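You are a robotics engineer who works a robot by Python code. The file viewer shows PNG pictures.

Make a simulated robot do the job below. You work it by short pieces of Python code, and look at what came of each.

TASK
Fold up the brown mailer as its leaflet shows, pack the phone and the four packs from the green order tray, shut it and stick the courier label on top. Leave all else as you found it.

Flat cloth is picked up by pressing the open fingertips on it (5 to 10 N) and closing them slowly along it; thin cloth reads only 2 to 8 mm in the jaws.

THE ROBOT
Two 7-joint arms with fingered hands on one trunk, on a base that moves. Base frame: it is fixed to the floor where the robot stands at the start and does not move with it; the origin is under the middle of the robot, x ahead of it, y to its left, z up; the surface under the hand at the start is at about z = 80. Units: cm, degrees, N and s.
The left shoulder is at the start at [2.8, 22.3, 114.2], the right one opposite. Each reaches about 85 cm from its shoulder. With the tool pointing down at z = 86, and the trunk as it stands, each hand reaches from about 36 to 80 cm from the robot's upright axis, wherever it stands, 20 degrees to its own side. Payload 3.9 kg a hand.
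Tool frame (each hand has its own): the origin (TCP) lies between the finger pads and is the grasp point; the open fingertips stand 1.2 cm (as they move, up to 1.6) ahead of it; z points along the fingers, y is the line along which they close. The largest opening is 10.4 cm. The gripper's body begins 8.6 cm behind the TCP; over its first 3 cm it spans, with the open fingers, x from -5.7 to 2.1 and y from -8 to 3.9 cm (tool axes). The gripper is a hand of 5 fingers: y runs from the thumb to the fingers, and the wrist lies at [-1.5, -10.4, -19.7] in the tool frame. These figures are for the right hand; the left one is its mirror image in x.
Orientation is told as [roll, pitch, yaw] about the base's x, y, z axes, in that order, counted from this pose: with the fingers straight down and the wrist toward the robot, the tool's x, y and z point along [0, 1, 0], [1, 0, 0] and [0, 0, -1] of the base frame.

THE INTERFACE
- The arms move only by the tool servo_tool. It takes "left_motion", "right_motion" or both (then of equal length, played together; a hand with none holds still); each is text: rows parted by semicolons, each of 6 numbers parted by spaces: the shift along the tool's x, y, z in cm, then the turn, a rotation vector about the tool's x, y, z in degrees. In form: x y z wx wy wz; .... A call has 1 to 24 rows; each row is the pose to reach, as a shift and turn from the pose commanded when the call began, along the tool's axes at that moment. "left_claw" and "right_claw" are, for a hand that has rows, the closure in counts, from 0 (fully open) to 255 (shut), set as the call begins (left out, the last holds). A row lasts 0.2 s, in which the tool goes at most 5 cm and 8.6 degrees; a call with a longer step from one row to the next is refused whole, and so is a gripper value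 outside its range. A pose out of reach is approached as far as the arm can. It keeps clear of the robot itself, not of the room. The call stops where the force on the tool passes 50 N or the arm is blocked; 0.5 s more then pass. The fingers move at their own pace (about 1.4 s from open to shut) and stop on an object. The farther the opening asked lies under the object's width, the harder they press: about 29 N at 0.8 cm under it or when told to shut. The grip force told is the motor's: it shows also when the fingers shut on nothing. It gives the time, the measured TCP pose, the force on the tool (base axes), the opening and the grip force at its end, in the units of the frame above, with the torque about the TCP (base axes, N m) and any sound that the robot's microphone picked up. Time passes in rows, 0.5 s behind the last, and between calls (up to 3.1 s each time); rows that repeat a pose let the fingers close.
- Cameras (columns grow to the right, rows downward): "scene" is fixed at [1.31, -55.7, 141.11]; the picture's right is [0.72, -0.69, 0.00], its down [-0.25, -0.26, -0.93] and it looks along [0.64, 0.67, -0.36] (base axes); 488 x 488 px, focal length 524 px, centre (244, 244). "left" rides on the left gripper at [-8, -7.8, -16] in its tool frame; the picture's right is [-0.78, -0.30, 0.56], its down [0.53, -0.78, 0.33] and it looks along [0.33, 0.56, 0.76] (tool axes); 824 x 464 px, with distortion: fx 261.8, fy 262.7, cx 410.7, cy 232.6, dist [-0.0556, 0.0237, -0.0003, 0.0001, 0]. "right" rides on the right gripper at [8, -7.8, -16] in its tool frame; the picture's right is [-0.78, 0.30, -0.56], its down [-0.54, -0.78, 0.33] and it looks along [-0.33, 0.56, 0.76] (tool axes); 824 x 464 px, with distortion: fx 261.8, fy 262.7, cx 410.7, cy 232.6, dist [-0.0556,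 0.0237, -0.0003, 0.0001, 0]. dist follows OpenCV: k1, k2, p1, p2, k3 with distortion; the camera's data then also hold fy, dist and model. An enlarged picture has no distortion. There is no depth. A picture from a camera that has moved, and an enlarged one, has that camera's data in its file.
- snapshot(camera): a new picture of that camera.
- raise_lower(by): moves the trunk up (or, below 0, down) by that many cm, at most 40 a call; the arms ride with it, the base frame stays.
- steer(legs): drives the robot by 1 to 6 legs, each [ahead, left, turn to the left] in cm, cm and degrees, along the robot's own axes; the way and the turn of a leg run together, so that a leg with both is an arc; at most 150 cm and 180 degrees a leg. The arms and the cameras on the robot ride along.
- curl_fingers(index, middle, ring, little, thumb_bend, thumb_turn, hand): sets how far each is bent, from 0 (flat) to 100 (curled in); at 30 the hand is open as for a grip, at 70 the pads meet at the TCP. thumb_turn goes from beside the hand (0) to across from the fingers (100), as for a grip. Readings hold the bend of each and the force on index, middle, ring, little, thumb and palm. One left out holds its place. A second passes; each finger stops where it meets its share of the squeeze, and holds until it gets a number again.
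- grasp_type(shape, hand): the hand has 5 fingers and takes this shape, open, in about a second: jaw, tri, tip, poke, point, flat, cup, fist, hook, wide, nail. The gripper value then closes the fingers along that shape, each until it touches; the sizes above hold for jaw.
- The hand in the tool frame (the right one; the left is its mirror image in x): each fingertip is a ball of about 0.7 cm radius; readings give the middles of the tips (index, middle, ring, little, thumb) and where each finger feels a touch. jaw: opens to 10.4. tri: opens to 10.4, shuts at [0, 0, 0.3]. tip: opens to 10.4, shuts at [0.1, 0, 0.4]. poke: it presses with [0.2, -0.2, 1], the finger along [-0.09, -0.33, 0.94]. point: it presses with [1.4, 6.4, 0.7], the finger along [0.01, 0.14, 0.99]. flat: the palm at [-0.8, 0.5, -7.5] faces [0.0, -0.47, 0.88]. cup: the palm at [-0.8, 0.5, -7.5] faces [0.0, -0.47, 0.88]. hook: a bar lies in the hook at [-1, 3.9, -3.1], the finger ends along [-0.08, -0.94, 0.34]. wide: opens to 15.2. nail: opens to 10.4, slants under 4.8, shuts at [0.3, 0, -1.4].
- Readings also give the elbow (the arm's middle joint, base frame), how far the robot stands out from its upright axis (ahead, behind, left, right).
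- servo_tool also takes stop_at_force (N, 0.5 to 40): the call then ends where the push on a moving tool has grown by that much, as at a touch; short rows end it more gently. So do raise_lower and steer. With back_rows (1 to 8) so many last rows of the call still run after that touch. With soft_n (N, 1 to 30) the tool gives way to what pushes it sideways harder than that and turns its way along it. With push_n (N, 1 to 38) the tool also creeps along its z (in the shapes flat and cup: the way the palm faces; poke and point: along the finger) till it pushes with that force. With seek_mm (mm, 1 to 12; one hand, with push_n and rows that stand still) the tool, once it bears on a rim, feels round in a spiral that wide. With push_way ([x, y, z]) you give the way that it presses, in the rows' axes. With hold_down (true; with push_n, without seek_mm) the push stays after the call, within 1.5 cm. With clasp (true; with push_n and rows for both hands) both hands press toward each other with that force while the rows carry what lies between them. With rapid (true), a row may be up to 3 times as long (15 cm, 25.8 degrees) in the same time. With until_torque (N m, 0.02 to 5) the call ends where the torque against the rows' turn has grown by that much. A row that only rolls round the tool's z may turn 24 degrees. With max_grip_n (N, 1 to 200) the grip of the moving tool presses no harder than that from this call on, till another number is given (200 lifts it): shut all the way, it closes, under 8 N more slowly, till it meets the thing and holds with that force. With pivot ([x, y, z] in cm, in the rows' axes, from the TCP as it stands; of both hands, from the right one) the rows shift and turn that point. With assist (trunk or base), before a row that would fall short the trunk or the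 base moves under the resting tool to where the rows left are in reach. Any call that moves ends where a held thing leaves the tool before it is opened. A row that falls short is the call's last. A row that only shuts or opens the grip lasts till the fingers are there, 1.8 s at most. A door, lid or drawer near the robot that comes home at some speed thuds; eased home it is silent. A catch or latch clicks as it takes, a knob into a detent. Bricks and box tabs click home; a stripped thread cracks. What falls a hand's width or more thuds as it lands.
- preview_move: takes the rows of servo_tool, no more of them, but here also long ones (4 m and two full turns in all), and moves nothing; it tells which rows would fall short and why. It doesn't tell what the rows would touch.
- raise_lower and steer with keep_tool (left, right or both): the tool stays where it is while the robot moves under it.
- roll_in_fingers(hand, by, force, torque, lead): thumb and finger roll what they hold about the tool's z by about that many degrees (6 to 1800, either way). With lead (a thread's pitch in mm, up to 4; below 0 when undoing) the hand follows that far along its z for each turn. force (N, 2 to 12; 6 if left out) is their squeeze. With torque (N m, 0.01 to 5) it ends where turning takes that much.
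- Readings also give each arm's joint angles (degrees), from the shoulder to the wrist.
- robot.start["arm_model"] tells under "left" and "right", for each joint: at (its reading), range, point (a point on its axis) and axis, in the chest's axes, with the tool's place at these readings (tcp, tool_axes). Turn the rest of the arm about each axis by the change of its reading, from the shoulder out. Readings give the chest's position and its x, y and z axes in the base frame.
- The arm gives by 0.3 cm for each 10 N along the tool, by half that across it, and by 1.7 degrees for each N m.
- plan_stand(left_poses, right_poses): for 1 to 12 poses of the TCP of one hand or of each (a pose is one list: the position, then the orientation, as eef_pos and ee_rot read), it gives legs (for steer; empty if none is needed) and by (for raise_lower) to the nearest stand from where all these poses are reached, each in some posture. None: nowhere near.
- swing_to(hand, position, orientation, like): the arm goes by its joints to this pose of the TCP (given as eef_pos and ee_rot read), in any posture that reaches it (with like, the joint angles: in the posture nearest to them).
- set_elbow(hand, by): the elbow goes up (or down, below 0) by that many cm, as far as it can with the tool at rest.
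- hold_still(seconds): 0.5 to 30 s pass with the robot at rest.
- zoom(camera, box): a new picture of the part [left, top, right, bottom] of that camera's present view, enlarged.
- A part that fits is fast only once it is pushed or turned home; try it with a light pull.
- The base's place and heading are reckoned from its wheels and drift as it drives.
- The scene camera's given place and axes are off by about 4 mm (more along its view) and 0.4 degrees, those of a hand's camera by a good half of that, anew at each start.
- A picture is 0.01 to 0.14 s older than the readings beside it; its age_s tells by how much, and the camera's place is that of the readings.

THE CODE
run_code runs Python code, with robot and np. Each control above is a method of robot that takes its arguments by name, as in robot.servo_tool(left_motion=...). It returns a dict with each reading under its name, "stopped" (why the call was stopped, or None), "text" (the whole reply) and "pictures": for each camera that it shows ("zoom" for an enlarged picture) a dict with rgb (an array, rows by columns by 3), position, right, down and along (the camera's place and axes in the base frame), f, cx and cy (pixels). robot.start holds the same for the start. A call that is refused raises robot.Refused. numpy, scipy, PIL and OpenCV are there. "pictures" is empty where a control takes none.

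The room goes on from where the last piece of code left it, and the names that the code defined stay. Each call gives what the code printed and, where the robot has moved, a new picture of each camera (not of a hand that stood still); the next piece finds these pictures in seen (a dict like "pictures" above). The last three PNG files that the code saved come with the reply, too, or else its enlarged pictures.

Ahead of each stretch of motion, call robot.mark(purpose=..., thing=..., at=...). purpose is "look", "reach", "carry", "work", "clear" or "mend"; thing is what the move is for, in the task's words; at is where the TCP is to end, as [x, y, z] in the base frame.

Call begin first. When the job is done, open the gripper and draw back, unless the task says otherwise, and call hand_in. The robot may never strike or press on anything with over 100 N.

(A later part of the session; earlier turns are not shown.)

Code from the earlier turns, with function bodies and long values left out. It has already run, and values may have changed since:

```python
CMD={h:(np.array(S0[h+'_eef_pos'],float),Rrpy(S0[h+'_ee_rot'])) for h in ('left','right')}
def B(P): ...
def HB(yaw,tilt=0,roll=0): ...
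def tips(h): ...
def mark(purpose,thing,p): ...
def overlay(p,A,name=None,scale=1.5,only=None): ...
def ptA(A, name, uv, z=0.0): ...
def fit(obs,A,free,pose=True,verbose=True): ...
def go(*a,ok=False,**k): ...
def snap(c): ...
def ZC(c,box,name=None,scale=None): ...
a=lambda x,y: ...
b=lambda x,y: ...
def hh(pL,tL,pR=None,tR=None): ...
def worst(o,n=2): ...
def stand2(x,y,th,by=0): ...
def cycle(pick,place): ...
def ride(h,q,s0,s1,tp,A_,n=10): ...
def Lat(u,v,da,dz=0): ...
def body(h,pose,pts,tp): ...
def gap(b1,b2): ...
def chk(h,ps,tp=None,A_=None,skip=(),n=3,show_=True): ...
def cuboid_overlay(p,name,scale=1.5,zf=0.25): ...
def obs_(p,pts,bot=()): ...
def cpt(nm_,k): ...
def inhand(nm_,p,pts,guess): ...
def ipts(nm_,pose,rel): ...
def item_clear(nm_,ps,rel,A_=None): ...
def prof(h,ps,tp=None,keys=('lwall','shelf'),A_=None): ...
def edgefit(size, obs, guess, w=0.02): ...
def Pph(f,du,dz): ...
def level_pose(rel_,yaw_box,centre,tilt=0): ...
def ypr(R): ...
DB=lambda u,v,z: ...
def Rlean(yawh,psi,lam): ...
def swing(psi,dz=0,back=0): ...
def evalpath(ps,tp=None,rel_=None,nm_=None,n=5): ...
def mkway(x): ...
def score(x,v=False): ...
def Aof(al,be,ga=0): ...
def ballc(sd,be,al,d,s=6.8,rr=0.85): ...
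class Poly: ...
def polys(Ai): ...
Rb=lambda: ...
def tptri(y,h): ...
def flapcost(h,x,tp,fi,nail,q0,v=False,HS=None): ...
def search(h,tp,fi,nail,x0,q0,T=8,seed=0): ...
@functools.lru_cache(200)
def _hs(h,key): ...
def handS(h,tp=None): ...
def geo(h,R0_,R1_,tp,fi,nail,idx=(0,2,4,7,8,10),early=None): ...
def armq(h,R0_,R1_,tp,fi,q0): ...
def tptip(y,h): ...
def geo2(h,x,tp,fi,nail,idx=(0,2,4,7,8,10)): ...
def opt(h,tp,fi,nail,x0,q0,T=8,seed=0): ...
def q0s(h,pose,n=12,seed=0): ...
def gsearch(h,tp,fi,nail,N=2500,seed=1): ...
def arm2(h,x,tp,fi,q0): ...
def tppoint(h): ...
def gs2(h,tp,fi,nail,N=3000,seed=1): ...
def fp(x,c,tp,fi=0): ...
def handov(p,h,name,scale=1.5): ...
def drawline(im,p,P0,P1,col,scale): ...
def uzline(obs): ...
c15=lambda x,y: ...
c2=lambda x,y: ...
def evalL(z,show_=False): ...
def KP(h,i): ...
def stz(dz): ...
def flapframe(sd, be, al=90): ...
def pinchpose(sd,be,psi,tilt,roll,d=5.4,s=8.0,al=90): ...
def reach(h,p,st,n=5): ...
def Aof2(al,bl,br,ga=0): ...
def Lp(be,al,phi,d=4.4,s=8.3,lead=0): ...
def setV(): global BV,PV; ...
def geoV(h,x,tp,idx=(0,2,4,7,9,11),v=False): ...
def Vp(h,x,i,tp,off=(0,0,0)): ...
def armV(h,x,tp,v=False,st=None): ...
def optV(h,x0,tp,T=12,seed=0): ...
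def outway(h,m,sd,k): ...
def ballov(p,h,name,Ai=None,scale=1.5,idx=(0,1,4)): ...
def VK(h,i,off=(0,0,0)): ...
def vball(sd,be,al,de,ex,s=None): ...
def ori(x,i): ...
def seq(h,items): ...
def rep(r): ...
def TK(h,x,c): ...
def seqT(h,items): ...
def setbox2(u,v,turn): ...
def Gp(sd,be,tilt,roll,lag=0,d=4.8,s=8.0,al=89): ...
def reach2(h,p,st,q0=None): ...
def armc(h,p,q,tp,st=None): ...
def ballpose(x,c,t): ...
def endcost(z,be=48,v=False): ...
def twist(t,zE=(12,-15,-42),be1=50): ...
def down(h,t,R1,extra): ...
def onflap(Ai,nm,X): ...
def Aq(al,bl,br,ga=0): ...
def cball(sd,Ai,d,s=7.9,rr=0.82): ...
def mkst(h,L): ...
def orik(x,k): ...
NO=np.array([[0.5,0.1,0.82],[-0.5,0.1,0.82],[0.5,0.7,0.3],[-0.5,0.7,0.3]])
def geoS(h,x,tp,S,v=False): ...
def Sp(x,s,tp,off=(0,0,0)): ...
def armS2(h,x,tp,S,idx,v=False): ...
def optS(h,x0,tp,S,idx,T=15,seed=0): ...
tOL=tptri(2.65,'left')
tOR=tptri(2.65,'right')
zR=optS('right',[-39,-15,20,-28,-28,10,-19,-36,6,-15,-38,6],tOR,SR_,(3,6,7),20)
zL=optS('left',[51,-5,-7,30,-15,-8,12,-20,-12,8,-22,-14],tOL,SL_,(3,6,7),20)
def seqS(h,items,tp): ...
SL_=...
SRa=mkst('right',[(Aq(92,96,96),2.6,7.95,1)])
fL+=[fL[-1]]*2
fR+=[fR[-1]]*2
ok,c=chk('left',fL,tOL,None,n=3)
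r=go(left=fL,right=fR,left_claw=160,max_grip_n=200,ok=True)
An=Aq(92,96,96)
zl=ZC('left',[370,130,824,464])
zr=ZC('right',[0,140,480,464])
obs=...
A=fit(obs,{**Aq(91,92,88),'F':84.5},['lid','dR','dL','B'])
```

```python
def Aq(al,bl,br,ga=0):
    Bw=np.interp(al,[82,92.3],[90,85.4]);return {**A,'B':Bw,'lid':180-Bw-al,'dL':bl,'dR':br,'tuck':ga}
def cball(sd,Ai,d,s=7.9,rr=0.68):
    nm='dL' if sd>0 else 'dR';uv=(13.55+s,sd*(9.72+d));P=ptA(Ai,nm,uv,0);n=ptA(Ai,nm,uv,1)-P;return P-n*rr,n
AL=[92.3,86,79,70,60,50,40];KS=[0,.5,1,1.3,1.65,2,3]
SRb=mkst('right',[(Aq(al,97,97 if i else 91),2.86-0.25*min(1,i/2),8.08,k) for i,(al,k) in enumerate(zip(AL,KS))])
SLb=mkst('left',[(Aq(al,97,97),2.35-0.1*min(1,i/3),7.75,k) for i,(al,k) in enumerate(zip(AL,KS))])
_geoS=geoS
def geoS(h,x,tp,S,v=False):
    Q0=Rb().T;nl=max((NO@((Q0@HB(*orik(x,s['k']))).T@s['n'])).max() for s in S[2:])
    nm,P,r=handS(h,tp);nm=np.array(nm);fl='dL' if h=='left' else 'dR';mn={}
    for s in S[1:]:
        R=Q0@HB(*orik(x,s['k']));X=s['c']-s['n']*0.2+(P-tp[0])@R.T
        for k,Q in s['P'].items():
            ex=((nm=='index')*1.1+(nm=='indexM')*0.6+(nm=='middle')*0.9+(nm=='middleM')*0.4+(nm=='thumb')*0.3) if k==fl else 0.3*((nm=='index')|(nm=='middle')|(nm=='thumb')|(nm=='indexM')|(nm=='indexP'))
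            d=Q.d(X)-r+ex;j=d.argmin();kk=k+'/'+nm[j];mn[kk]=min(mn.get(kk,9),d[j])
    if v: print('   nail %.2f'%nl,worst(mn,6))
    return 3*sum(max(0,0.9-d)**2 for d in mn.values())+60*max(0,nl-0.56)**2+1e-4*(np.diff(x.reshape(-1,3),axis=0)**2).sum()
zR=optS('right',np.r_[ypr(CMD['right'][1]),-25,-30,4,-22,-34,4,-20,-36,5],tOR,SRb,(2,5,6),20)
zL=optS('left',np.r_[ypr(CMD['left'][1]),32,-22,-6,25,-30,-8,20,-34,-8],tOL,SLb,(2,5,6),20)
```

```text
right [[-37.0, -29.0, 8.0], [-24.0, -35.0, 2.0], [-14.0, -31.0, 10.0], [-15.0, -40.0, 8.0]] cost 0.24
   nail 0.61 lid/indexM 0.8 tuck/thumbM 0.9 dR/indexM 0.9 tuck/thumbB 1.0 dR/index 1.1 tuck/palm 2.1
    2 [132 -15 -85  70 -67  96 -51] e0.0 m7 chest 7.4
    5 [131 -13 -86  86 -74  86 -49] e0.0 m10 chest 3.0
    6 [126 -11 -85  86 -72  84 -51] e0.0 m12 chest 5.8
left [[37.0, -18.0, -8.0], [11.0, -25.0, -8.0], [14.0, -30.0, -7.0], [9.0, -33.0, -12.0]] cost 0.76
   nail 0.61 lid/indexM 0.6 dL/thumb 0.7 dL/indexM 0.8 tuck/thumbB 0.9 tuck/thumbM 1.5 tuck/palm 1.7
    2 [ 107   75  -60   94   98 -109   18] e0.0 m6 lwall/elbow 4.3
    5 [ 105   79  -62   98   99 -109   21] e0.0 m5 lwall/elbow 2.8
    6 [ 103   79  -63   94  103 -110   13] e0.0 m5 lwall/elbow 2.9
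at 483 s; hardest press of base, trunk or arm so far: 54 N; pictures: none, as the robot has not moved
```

```python
import inspect
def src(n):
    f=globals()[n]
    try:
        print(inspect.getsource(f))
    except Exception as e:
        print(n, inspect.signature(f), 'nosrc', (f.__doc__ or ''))
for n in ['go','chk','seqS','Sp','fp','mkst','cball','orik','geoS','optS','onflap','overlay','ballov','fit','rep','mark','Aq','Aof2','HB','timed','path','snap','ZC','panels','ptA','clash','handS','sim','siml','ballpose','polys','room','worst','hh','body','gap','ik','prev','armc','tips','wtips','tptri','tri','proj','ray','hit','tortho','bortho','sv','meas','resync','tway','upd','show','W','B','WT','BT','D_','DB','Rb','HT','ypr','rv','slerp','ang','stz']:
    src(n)
print({k:round(float(v),1) for k,v in A.items()})
```

```text
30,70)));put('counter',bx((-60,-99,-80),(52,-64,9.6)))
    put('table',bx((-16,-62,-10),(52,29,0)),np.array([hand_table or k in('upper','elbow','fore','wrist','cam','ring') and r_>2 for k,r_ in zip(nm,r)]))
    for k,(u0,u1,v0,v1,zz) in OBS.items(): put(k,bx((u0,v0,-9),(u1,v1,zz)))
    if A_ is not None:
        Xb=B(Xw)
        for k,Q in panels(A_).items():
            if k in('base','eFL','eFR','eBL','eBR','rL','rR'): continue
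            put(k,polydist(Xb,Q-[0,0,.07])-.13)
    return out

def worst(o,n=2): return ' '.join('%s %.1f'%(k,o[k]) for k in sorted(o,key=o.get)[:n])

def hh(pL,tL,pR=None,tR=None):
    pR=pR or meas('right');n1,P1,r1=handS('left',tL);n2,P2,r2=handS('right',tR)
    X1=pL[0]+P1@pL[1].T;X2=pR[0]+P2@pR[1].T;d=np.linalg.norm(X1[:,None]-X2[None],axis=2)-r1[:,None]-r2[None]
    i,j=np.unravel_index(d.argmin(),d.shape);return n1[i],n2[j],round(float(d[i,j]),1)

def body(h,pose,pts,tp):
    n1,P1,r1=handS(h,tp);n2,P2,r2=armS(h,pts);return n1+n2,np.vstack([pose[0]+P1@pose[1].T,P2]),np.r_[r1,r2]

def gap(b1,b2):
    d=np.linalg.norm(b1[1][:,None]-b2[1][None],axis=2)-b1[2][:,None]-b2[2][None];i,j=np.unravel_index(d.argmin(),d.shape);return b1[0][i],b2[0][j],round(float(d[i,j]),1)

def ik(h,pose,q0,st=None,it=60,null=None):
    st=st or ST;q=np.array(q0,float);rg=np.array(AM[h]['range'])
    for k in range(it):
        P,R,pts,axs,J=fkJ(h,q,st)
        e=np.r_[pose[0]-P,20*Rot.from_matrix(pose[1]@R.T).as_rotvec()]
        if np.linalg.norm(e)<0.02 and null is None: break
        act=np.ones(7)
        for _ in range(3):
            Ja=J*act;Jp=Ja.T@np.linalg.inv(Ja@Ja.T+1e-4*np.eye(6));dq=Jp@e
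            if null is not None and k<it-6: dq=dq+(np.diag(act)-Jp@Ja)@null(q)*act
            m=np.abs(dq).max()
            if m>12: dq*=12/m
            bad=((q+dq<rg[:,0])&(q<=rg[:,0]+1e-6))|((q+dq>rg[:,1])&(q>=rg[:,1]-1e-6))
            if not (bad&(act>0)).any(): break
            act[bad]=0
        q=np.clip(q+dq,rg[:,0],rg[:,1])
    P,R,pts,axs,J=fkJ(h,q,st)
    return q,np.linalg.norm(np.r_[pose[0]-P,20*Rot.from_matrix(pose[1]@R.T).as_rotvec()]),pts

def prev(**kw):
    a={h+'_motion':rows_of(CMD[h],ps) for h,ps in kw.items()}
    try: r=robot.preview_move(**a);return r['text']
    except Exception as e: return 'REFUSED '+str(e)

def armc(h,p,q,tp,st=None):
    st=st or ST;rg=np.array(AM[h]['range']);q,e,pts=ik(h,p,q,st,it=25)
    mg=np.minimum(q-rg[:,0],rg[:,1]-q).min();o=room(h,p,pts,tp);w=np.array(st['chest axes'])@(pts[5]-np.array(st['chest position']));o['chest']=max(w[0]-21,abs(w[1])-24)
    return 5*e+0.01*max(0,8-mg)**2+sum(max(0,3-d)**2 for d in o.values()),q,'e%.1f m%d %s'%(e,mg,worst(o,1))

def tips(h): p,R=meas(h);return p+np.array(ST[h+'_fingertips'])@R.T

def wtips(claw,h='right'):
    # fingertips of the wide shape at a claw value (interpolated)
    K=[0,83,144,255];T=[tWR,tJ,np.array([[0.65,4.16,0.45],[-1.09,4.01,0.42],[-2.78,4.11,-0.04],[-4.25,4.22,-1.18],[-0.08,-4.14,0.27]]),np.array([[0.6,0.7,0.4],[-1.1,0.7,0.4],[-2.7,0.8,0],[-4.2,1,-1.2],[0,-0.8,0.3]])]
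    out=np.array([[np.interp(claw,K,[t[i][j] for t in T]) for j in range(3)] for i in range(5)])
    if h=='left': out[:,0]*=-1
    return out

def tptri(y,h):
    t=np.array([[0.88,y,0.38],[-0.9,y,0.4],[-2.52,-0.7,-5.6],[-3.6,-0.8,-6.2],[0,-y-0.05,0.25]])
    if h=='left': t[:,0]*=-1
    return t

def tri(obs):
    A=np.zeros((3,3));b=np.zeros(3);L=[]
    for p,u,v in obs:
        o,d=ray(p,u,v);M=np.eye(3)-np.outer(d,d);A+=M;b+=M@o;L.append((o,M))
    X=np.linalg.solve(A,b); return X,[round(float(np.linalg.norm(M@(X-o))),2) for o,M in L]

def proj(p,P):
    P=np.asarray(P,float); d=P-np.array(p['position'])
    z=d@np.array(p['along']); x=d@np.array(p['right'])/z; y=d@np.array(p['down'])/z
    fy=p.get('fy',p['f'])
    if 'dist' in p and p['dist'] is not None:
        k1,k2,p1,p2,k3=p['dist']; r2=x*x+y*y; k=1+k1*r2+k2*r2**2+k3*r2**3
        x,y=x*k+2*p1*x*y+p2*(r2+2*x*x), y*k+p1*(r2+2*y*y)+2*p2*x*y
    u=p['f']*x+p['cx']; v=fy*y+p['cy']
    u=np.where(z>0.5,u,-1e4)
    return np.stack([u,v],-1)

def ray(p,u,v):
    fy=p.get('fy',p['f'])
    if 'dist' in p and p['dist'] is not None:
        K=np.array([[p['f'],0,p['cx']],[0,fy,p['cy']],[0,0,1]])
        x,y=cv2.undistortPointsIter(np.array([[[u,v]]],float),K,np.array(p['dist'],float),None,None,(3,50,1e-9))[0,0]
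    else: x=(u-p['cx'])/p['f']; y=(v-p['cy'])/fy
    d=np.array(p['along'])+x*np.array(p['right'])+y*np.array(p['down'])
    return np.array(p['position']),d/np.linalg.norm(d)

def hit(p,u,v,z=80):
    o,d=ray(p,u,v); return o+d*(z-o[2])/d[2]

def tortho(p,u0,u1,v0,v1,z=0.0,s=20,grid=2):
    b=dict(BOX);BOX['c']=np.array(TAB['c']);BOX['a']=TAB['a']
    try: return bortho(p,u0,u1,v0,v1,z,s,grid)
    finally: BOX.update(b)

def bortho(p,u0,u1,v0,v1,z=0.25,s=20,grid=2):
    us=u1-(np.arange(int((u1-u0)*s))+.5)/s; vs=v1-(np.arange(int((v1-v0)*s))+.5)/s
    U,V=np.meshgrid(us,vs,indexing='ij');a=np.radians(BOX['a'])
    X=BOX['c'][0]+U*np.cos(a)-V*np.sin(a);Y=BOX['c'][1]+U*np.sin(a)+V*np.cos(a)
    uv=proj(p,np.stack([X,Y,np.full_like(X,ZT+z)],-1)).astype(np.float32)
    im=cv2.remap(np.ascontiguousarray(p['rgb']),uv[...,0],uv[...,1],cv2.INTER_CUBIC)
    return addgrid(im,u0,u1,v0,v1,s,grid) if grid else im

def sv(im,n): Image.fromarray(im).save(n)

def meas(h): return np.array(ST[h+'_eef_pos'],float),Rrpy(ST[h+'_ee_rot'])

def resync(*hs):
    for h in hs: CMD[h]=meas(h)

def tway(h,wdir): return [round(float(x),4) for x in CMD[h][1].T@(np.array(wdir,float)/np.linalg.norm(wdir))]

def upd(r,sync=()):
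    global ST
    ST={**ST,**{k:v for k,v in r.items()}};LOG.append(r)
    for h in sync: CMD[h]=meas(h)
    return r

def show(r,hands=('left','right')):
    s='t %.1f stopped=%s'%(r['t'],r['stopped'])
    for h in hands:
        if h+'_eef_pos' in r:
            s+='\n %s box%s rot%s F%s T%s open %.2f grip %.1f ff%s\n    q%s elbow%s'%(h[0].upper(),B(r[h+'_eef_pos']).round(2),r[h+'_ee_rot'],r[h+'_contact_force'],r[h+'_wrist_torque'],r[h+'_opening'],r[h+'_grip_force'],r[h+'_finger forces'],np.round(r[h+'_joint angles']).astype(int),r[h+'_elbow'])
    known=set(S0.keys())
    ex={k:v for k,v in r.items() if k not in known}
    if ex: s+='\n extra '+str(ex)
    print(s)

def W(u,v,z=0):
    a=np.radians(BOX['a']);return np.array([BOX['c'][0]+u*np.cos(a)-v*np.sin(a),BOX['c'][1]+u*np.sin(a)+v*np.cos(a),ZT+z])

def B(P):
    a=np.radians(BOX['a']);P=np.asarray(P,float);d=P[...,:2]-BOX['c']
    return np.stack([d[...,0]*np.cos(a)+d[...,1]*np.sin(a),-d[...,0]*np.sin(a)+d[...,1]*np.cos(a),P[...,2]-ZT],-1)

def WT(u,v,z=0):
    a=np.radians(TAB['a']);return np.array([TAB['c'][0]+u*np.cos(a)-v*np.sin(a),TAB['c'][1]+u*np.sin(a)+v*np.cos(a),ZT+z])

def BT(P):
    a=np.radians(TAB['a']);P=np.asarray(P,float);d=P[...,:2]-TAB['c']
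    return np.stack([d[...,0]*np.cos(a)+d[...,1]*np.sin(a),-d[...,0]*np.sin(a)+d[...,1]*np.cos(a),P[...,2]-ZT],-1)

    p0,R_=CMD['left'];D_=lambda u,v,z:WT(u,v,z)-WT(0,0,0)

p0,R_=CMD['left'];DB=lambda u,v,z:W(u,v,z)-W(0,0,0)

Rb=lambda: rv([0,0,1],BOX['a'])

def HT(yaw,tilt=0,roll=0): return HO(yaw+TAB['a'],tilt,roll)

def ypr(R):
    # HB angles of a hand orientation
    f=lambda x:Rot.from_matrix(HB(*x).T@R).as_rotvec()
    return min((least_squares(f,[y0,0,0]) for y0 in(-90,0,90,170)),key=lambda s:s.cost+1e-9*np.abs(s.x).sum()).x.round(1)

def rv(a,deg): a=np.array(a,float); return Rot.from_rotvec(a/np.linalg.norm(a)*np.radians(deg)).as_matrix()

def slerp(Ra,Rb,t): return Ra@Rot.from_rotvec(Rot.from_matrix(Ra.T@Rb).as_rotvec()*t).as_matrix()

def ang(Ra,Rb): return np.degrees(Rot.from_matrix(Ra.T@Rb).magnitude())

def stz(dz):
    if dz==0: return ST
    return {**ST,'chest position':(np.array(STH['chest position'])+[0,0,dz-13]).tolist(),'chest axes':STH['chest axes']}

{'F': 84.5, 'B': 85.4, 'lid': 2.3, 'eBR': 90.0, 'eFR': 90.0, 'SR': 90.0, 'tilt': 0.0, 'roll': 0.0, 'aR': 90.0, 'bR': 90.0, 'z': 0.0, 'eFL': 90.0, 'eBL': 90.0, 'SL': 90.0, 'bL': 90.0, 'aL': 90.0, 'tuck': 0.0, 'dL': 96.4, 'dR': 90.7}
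at 483 s; hardest press of base, trunk or arm so far: 54 N; pictures: none, as the robot has not moved
```

```python
pS=snap('scene');pl=snap('left');pr=snap('right')
ballov(pS,['left','right'],'s.png',A,scale=2)
ballov(pl,['left','right'],'l.png',A)
ballov(pr,['left','right'],'r.png',A)
```

```text
at 483 s; hardest press of base, trunk or arm so far: 54 N; pictures: s.png, l.png, r.png
```

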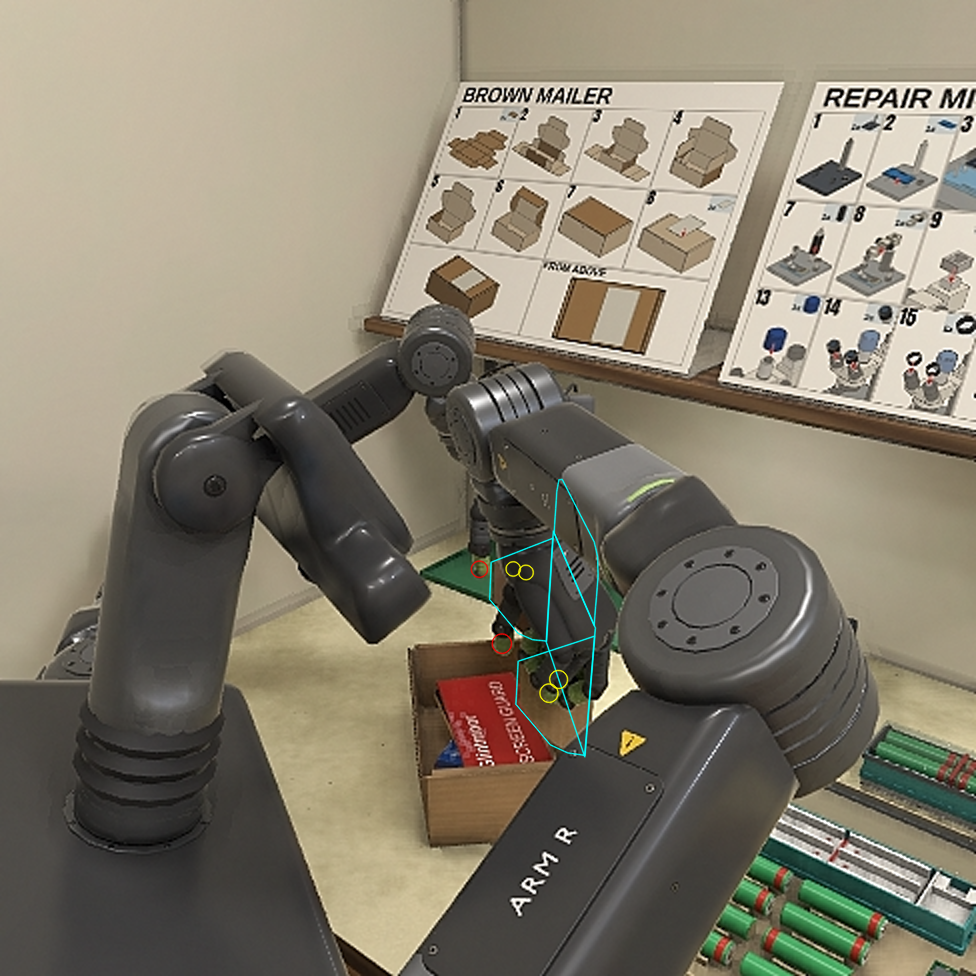

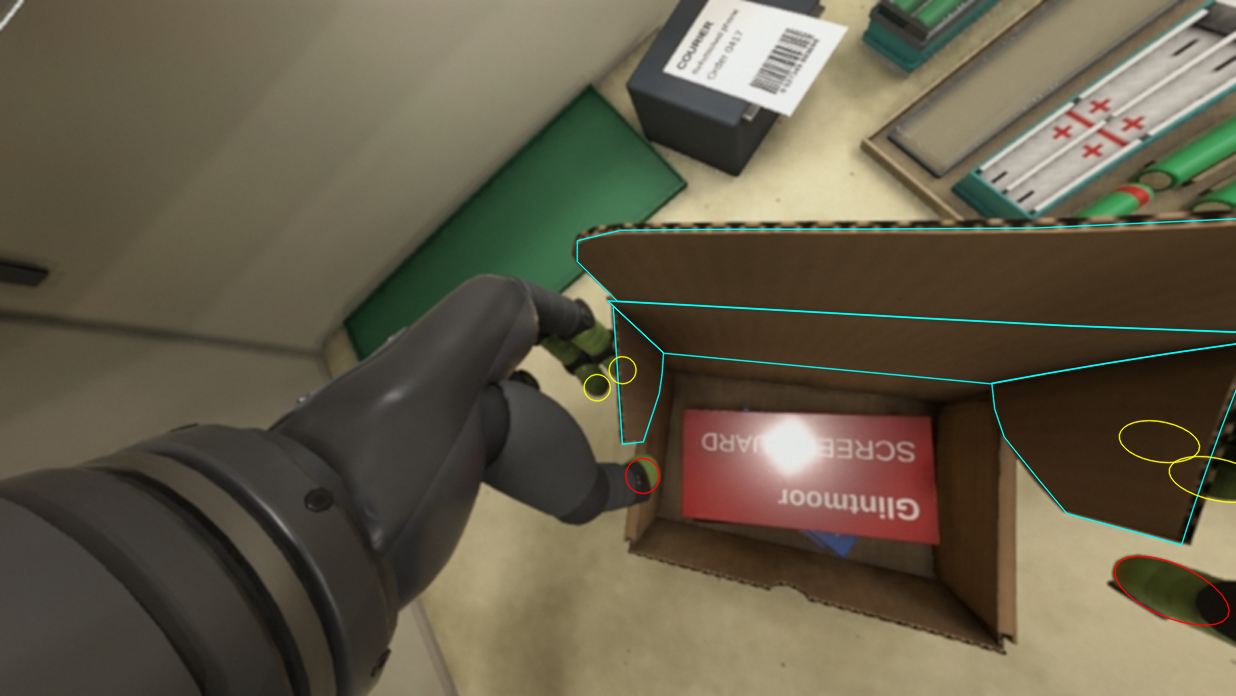

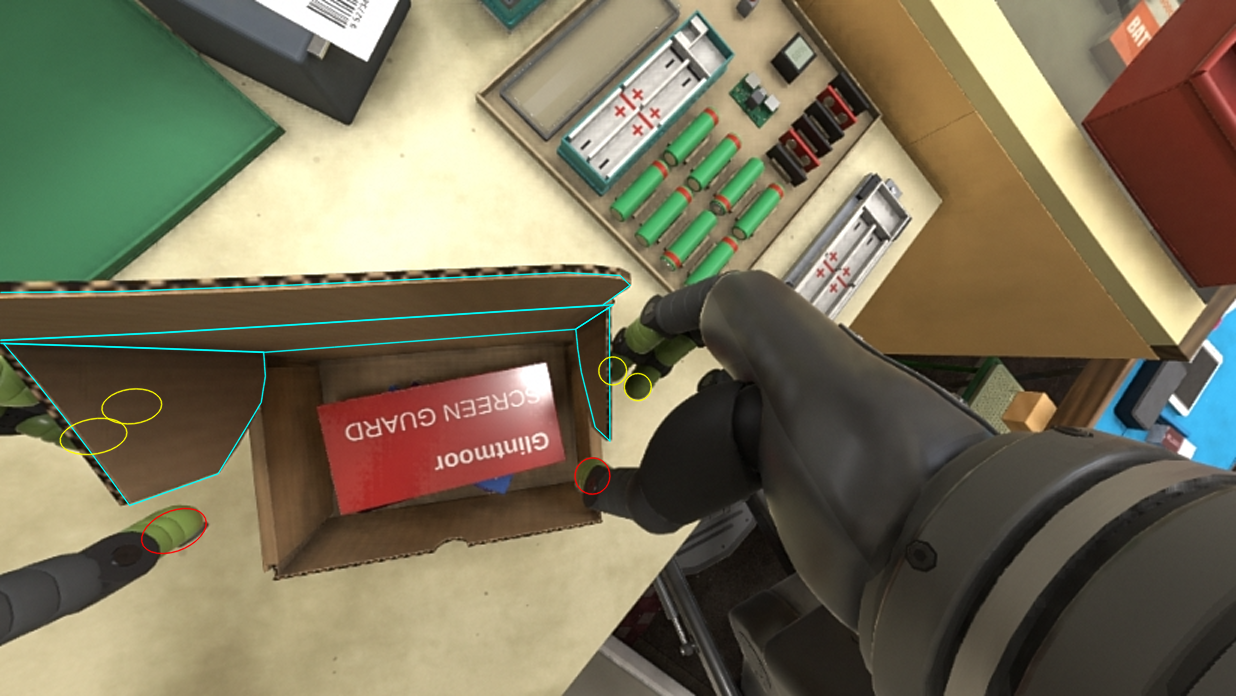

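```python
for nm,S,z,tp,h in (('L',SLb,zL,tOL,'left'),('R',SRb,zR,tOR,'right')):
    print(nm,'now cmd tip',B(CMD[h][0]+CMD[h][1]@tp[0]).round(2),ypr(CMD[h][1]),'meas',B(tips(h))[0].round(2))
    for s in S: print('   ',round(180-s['A']['B']-s['A']['lid'],1),s['c'].round(2),np.round(orik(z,s['k']),1),onflap(s['A'],'d'+nm,[s['c']]))
ns=[4,3,4]
PL=seqS('left',[(Sp(zL,SLb[i+1],tOL),n) for i,n in enumerate(ns)],tOL)
PR=seqS('right',[(Sp(zR,SRb[i+1],tOR),n) for i,n in enumerate(ns)],tOR)
print(chk('left',PL,tOL),chk('right',PR,tOR))
print(hh(PL[-1],tOL,PR[-1],tOR))
```

```text
L now cmd tip [ 4.98 10.02 15.26] [ 36.7 -18.1  -8.5] meas [ 4.93 10.11 15.12]
    92.3 [ 4.92 10.11 15.12] [ 36.7 -18.1  -8.5] [[ 7.75  2.35 -0.68]]
    86.0 [ 3.75 10.11 14.86] [ 23.8 -21.4  -8.3] [[ 7.75  2.32 -0.68]]
    79.0 [ 2.67 10.12 14.46] [ 11.  -24.7  -8.1] [[ 7.75  2.28 -0.68]]
    70.0 [ 1.62 10.12 13.79] [ 12.  -26.4  -7.9] [[ 7.75  2.25 -0.68]]
    60.0 [ 0.57 10.12 12.85] [ 13.2 -28.3  -7.7] [[ 7.75  2.25 -0.68]]
    50.0 [-0.31 10.12 11.75] [ 14.4 -30.2  -7.4] [[ 7.75  2.25 -0.68]]
    40.0 [-0.98 10.12 10.51] [  9.  -33.  -11.7] [[ 7.75  2.25 -0.68]]
R now cmd tip [  4.6  -10.43  15.33] [-37.3 -29.1   8. ] meas [  4.49 -10.39  15.47]
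    92.3 [  4.47 -10.35  15.47] [-37.3 -29.1   8. ] [[ 8.08  2.86 -0.68]]
    86.0 [  3.32 -10.06  15.16] [-30.8 -32.2   5.1] [[ 8.08  2.74 -0.68]]
    79.0 [  2.28 -10.08  14.72] [-24.3 -35.4   2.1] [[ 8.08  2.61 -0.68]]
    70.0 [  1.17 -10.08  13.98] [-21.1 -34.1   4.3] [[ 8.08  2.61 -0.68]]
    60.0 [  0.09 -10.08  12.96] [-17.4 -32.6   6.9] [[ 8.08  2.61 -0.68]]
    50.0 [ -0.79 -10.08  11.77] [-13.7 -31.1   9.5] [[ 8.08  2.61 -0.68]]
    40.0 [ -1.46 -10.08  10.45] [-14.9 -39.6   8.2] [[ 8.08  2.61 -0.68]]
  chk left l [ 122   78  -80   95  102 -105   18] e0.0 sw 72 el [ 45  33 103] lwall/elbow 3.2 shelf/wrist 6.9 shelf/palm 9.7
  chk left m [ 107   76  -61   95   99 -109   19] e0.0 sw 67 el [ 46  33 101] lwall/elbow 3.4 shelf/wrist 6.9 shelf/palm 9.7
  chk right l [134 -14 -87  75 -66  91 -51] e0.0 sw -112 el [ 39 -35 116] bin/upper 13.3 btray/middleM 14.5 btray2/middleM 14.8
  chk right m [132 -15 -85  75 -69  93 -50] e0.0 sw -108 el [ 39 -35 115] bin/upper 13.2 btray/middleM 14.5 btray2/middleM 14.8
(np.True_, np.float64(3.195720240174867)) (np.True_, np.float64(13.199886640329161))
('cam', 'cam', 5.8)
at 483 s; hardest press of base, trunk or arm so far: 54 N; pictures: scene
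```

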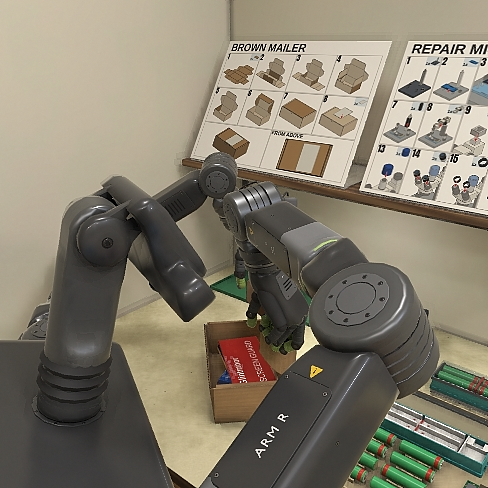

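```python
mark('work','lid of the mailer with its dust flaps',PL[-1][0])
r=go(left=PL,right=PR,ok=True);rep(r)
pl=snap('left');pr=snap('right');pS=snap('scene')
A70=Aq(70,97,97)
ballov(pl,['left','right'],'l.png',A70);ballov(pr,['left','right'],'r.png',A70);ballov(pS,['left','right'],'s.png',A70,scale=2)
```

```text
[left off [-0.11 -0.05 -0.06] 0.1 deg]
  [right off [-0.12  0.16 -0.15] 0.4 deg]
t 485.6 stopped=None
 L box[-0.81 10.61 15.11] rot[-8.8, 26.1, -29.6] F[1.2, 0.6, -0.8] T[-0.02, -0.04, 0.08] open 4.08 grip 0.1 ff[1.3, 0.1, 0.0, 0.0, 0.1, 0.0]
    q[ 106   76  -59   96   99 -110   19] elbow[46.33, 32.4, 101.21]
 R box[ -1.22 -10.2   15.56] rot[5.1, 34.1, -55.5] F[-1.3, -0.7, 0.5] T[-0.03, -0.01, -0.02] open 3.98 grip 0.0 ff[1.1, 0.1, 0.1, 0.0, 0.0, 0.0]
    q[133 -15 -86  75 -66  91 -51] elbow[38.7, -35.44, 115.44]
 extra {'left_touch': [[-1.4, 2.8, 0.55], None, None, None, None], 'right_touch': [[1.47, 2.63, 0.62], None, None, None, None], "left joints allow a turn about the tool's z of": [70.0, -90.0], "right joints allow a turn about the tool's z of": [0.0, -120.0], 'hardest press of base, trunk or arm so far': '54 N', 'stops so far': 1}
[[-0.84, 2.88, 0.35], [0.93, 2.63, 0.42], [2.53, -0.72, -5.53], [3.57, -0.83, -6.13], [0.02, -2.87, 0.29]] [[0.83, 2.7, 0.42], [-0.95, 2.66, 0.46], [-2.43, -0.7, -5.55], [-3.63, -0.83, -6.13], [-0.01, -2.76, 0.26]]
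[[ 1.78 10.08 13.65]
 [-3.49 10.21 16.11]] [[  0.99 -10.01  13.76]
 [ -3.53  -9.44  16.89]] [[-1.4, 2.8, 0.55], None, None, None, None] [[1.47, 2.63, 0.62], None, None, None, None]
mean F box [ 0.58  1.21 -0.8 ] [-0.6  -1.35  0.5 ]
at 486 s; hardest press of base, trunk or arm so far: 54 N; pictures: scene, right, left, l.png, r.png, s.png
```

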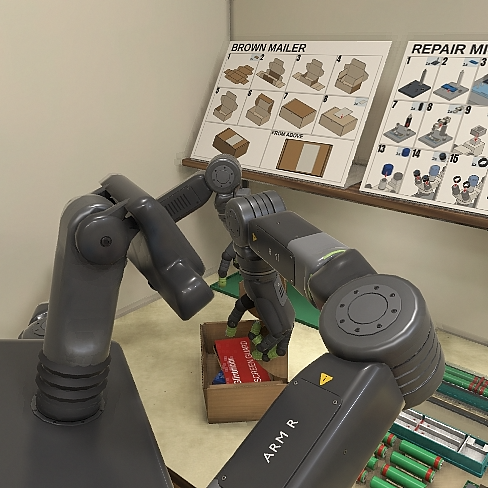

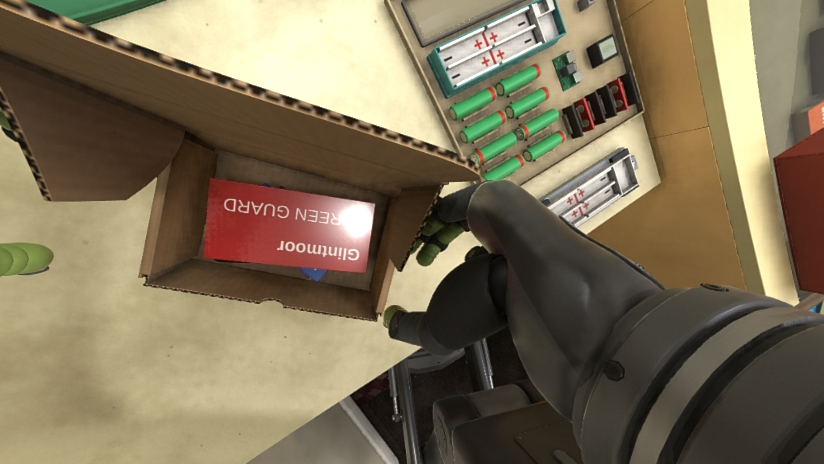

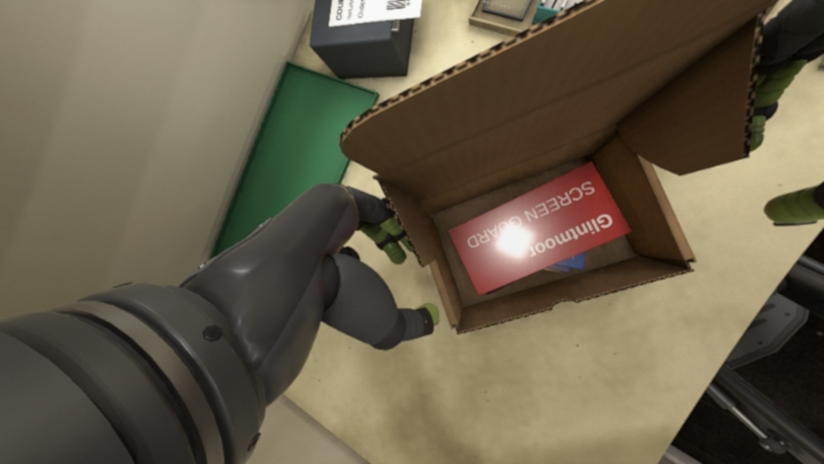

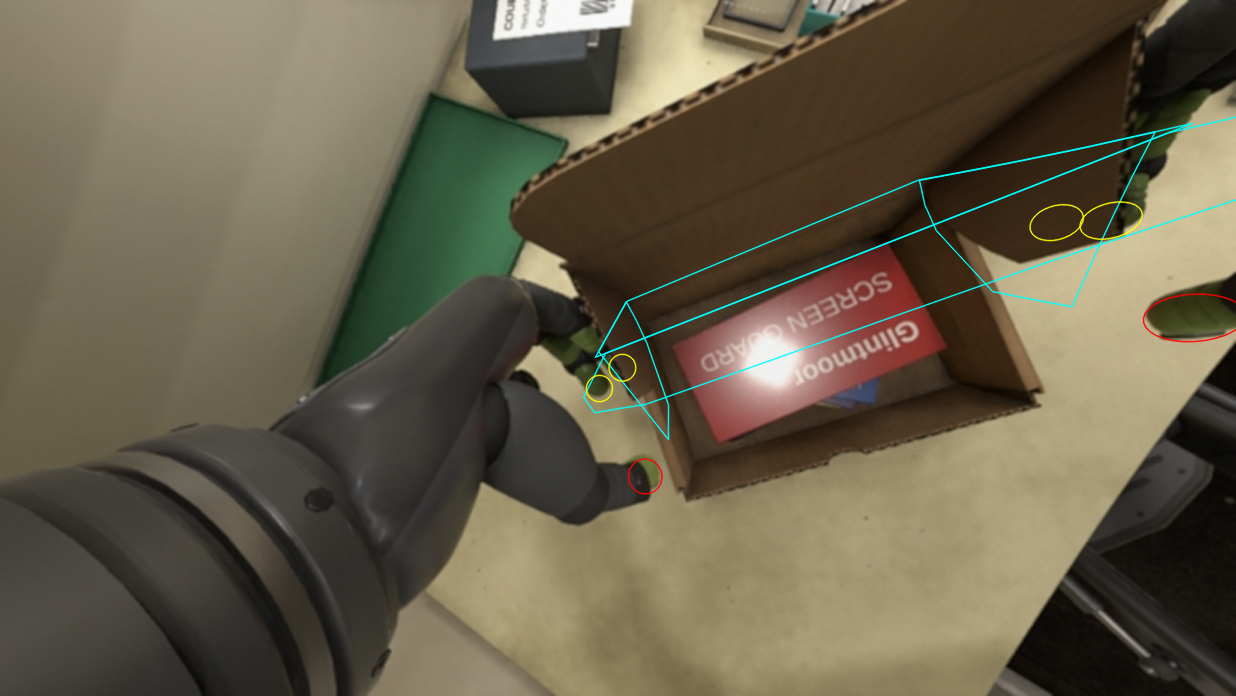

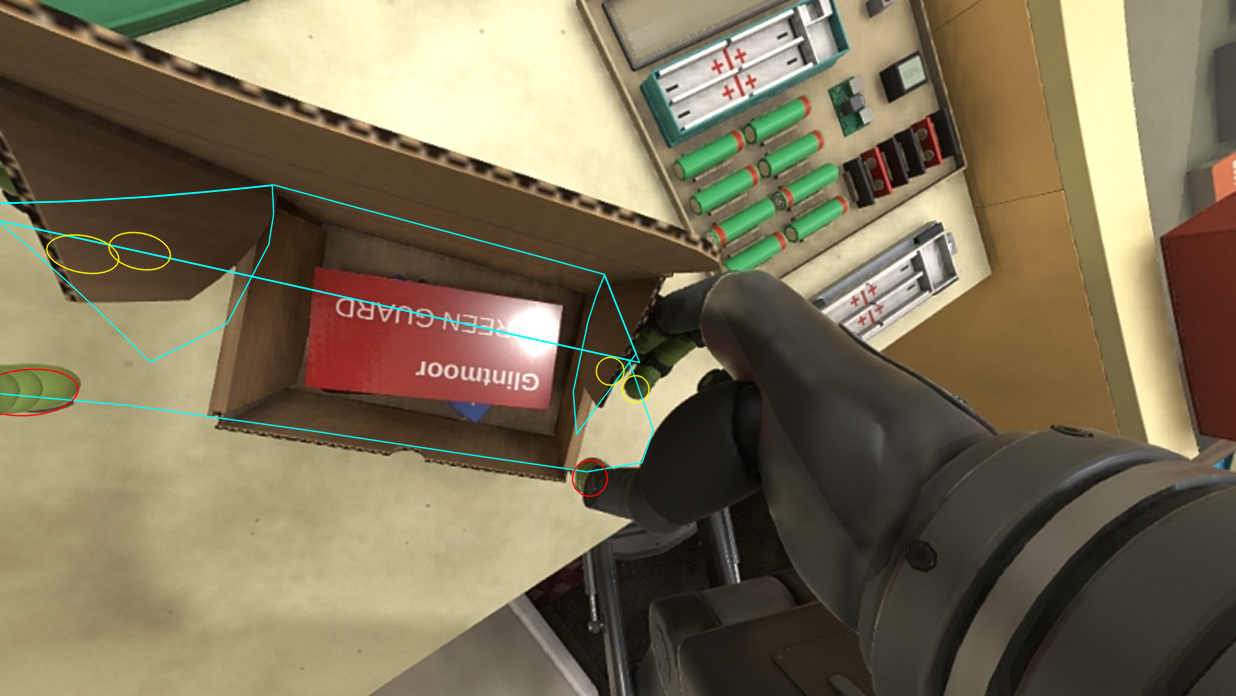

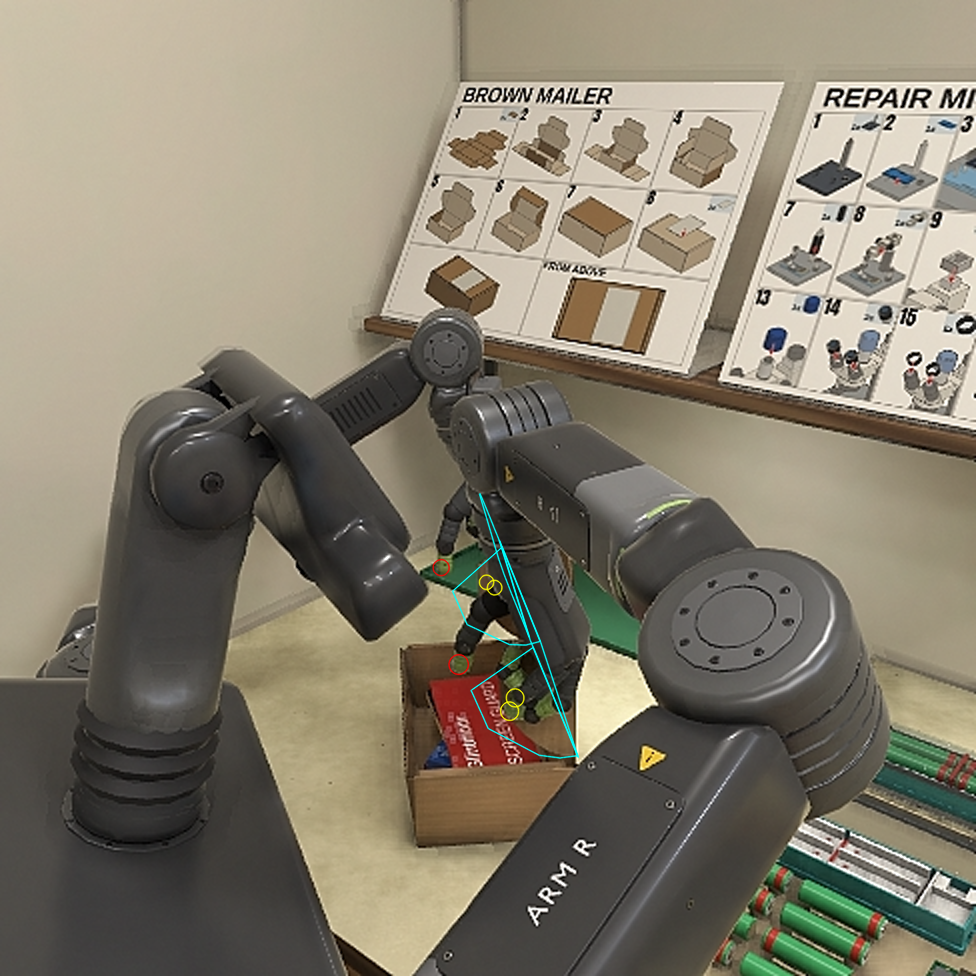

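```python
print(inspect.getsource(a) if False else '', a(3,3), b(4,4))
obs=[(pl,'F',(-13.45,10.5),a(686,497)),(pl,'F',(-13.45,-10.5),a(1040,404)),(pl,'lid',(25.9,9.72),a(563,265)),(pl,'dR',(23,-15.85),a(1122,233)),(pl,'dR',(18.95,-15.85),a(1020,262)),
(pr,'F',(-13.45,10.5),a(216,428)),(pr,'F',(-13.45,-10.5),a(566,481)),(pr,'dL',(23,15.85),a(68,298)),(pr,'dL',(18.95,15.85),a(190,298)),(pr,'lid',(25.9,-9.72),a(670,275)),(pr,'dR',(23,-15.85),a(601,405))]
A=fit(obs,A,['F','lid','dL','dR','B'])
ballov(pl,['left','right'],'l.png',A);ballov(pr,['left','right'],'r.png',A)
print(onflap(A,'dL',B(tips('left'))[[0,1,4]]),onflap(A,'dR',B(tips('right'))[[0,1,4]]))
overlay(pS,A,'s.png',2);
```

```text
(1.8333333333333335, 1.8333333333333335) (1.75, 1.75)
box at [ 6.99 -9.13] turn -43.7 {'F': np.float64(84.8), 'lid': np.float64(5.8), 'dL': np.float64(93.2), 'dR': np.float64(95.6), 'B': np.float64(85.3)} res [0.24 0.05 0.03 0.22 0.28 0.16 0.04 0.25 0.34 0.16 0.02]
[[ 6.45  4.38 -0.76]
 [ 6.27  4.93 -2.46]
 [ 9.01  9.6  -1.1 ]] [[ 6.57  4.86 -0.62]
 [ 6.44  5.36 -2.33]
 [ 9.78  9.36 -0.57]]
at 486 s; hardest press of base, trunk or arm so far: 54 N; pictures: l.png, r.png, s.png
```

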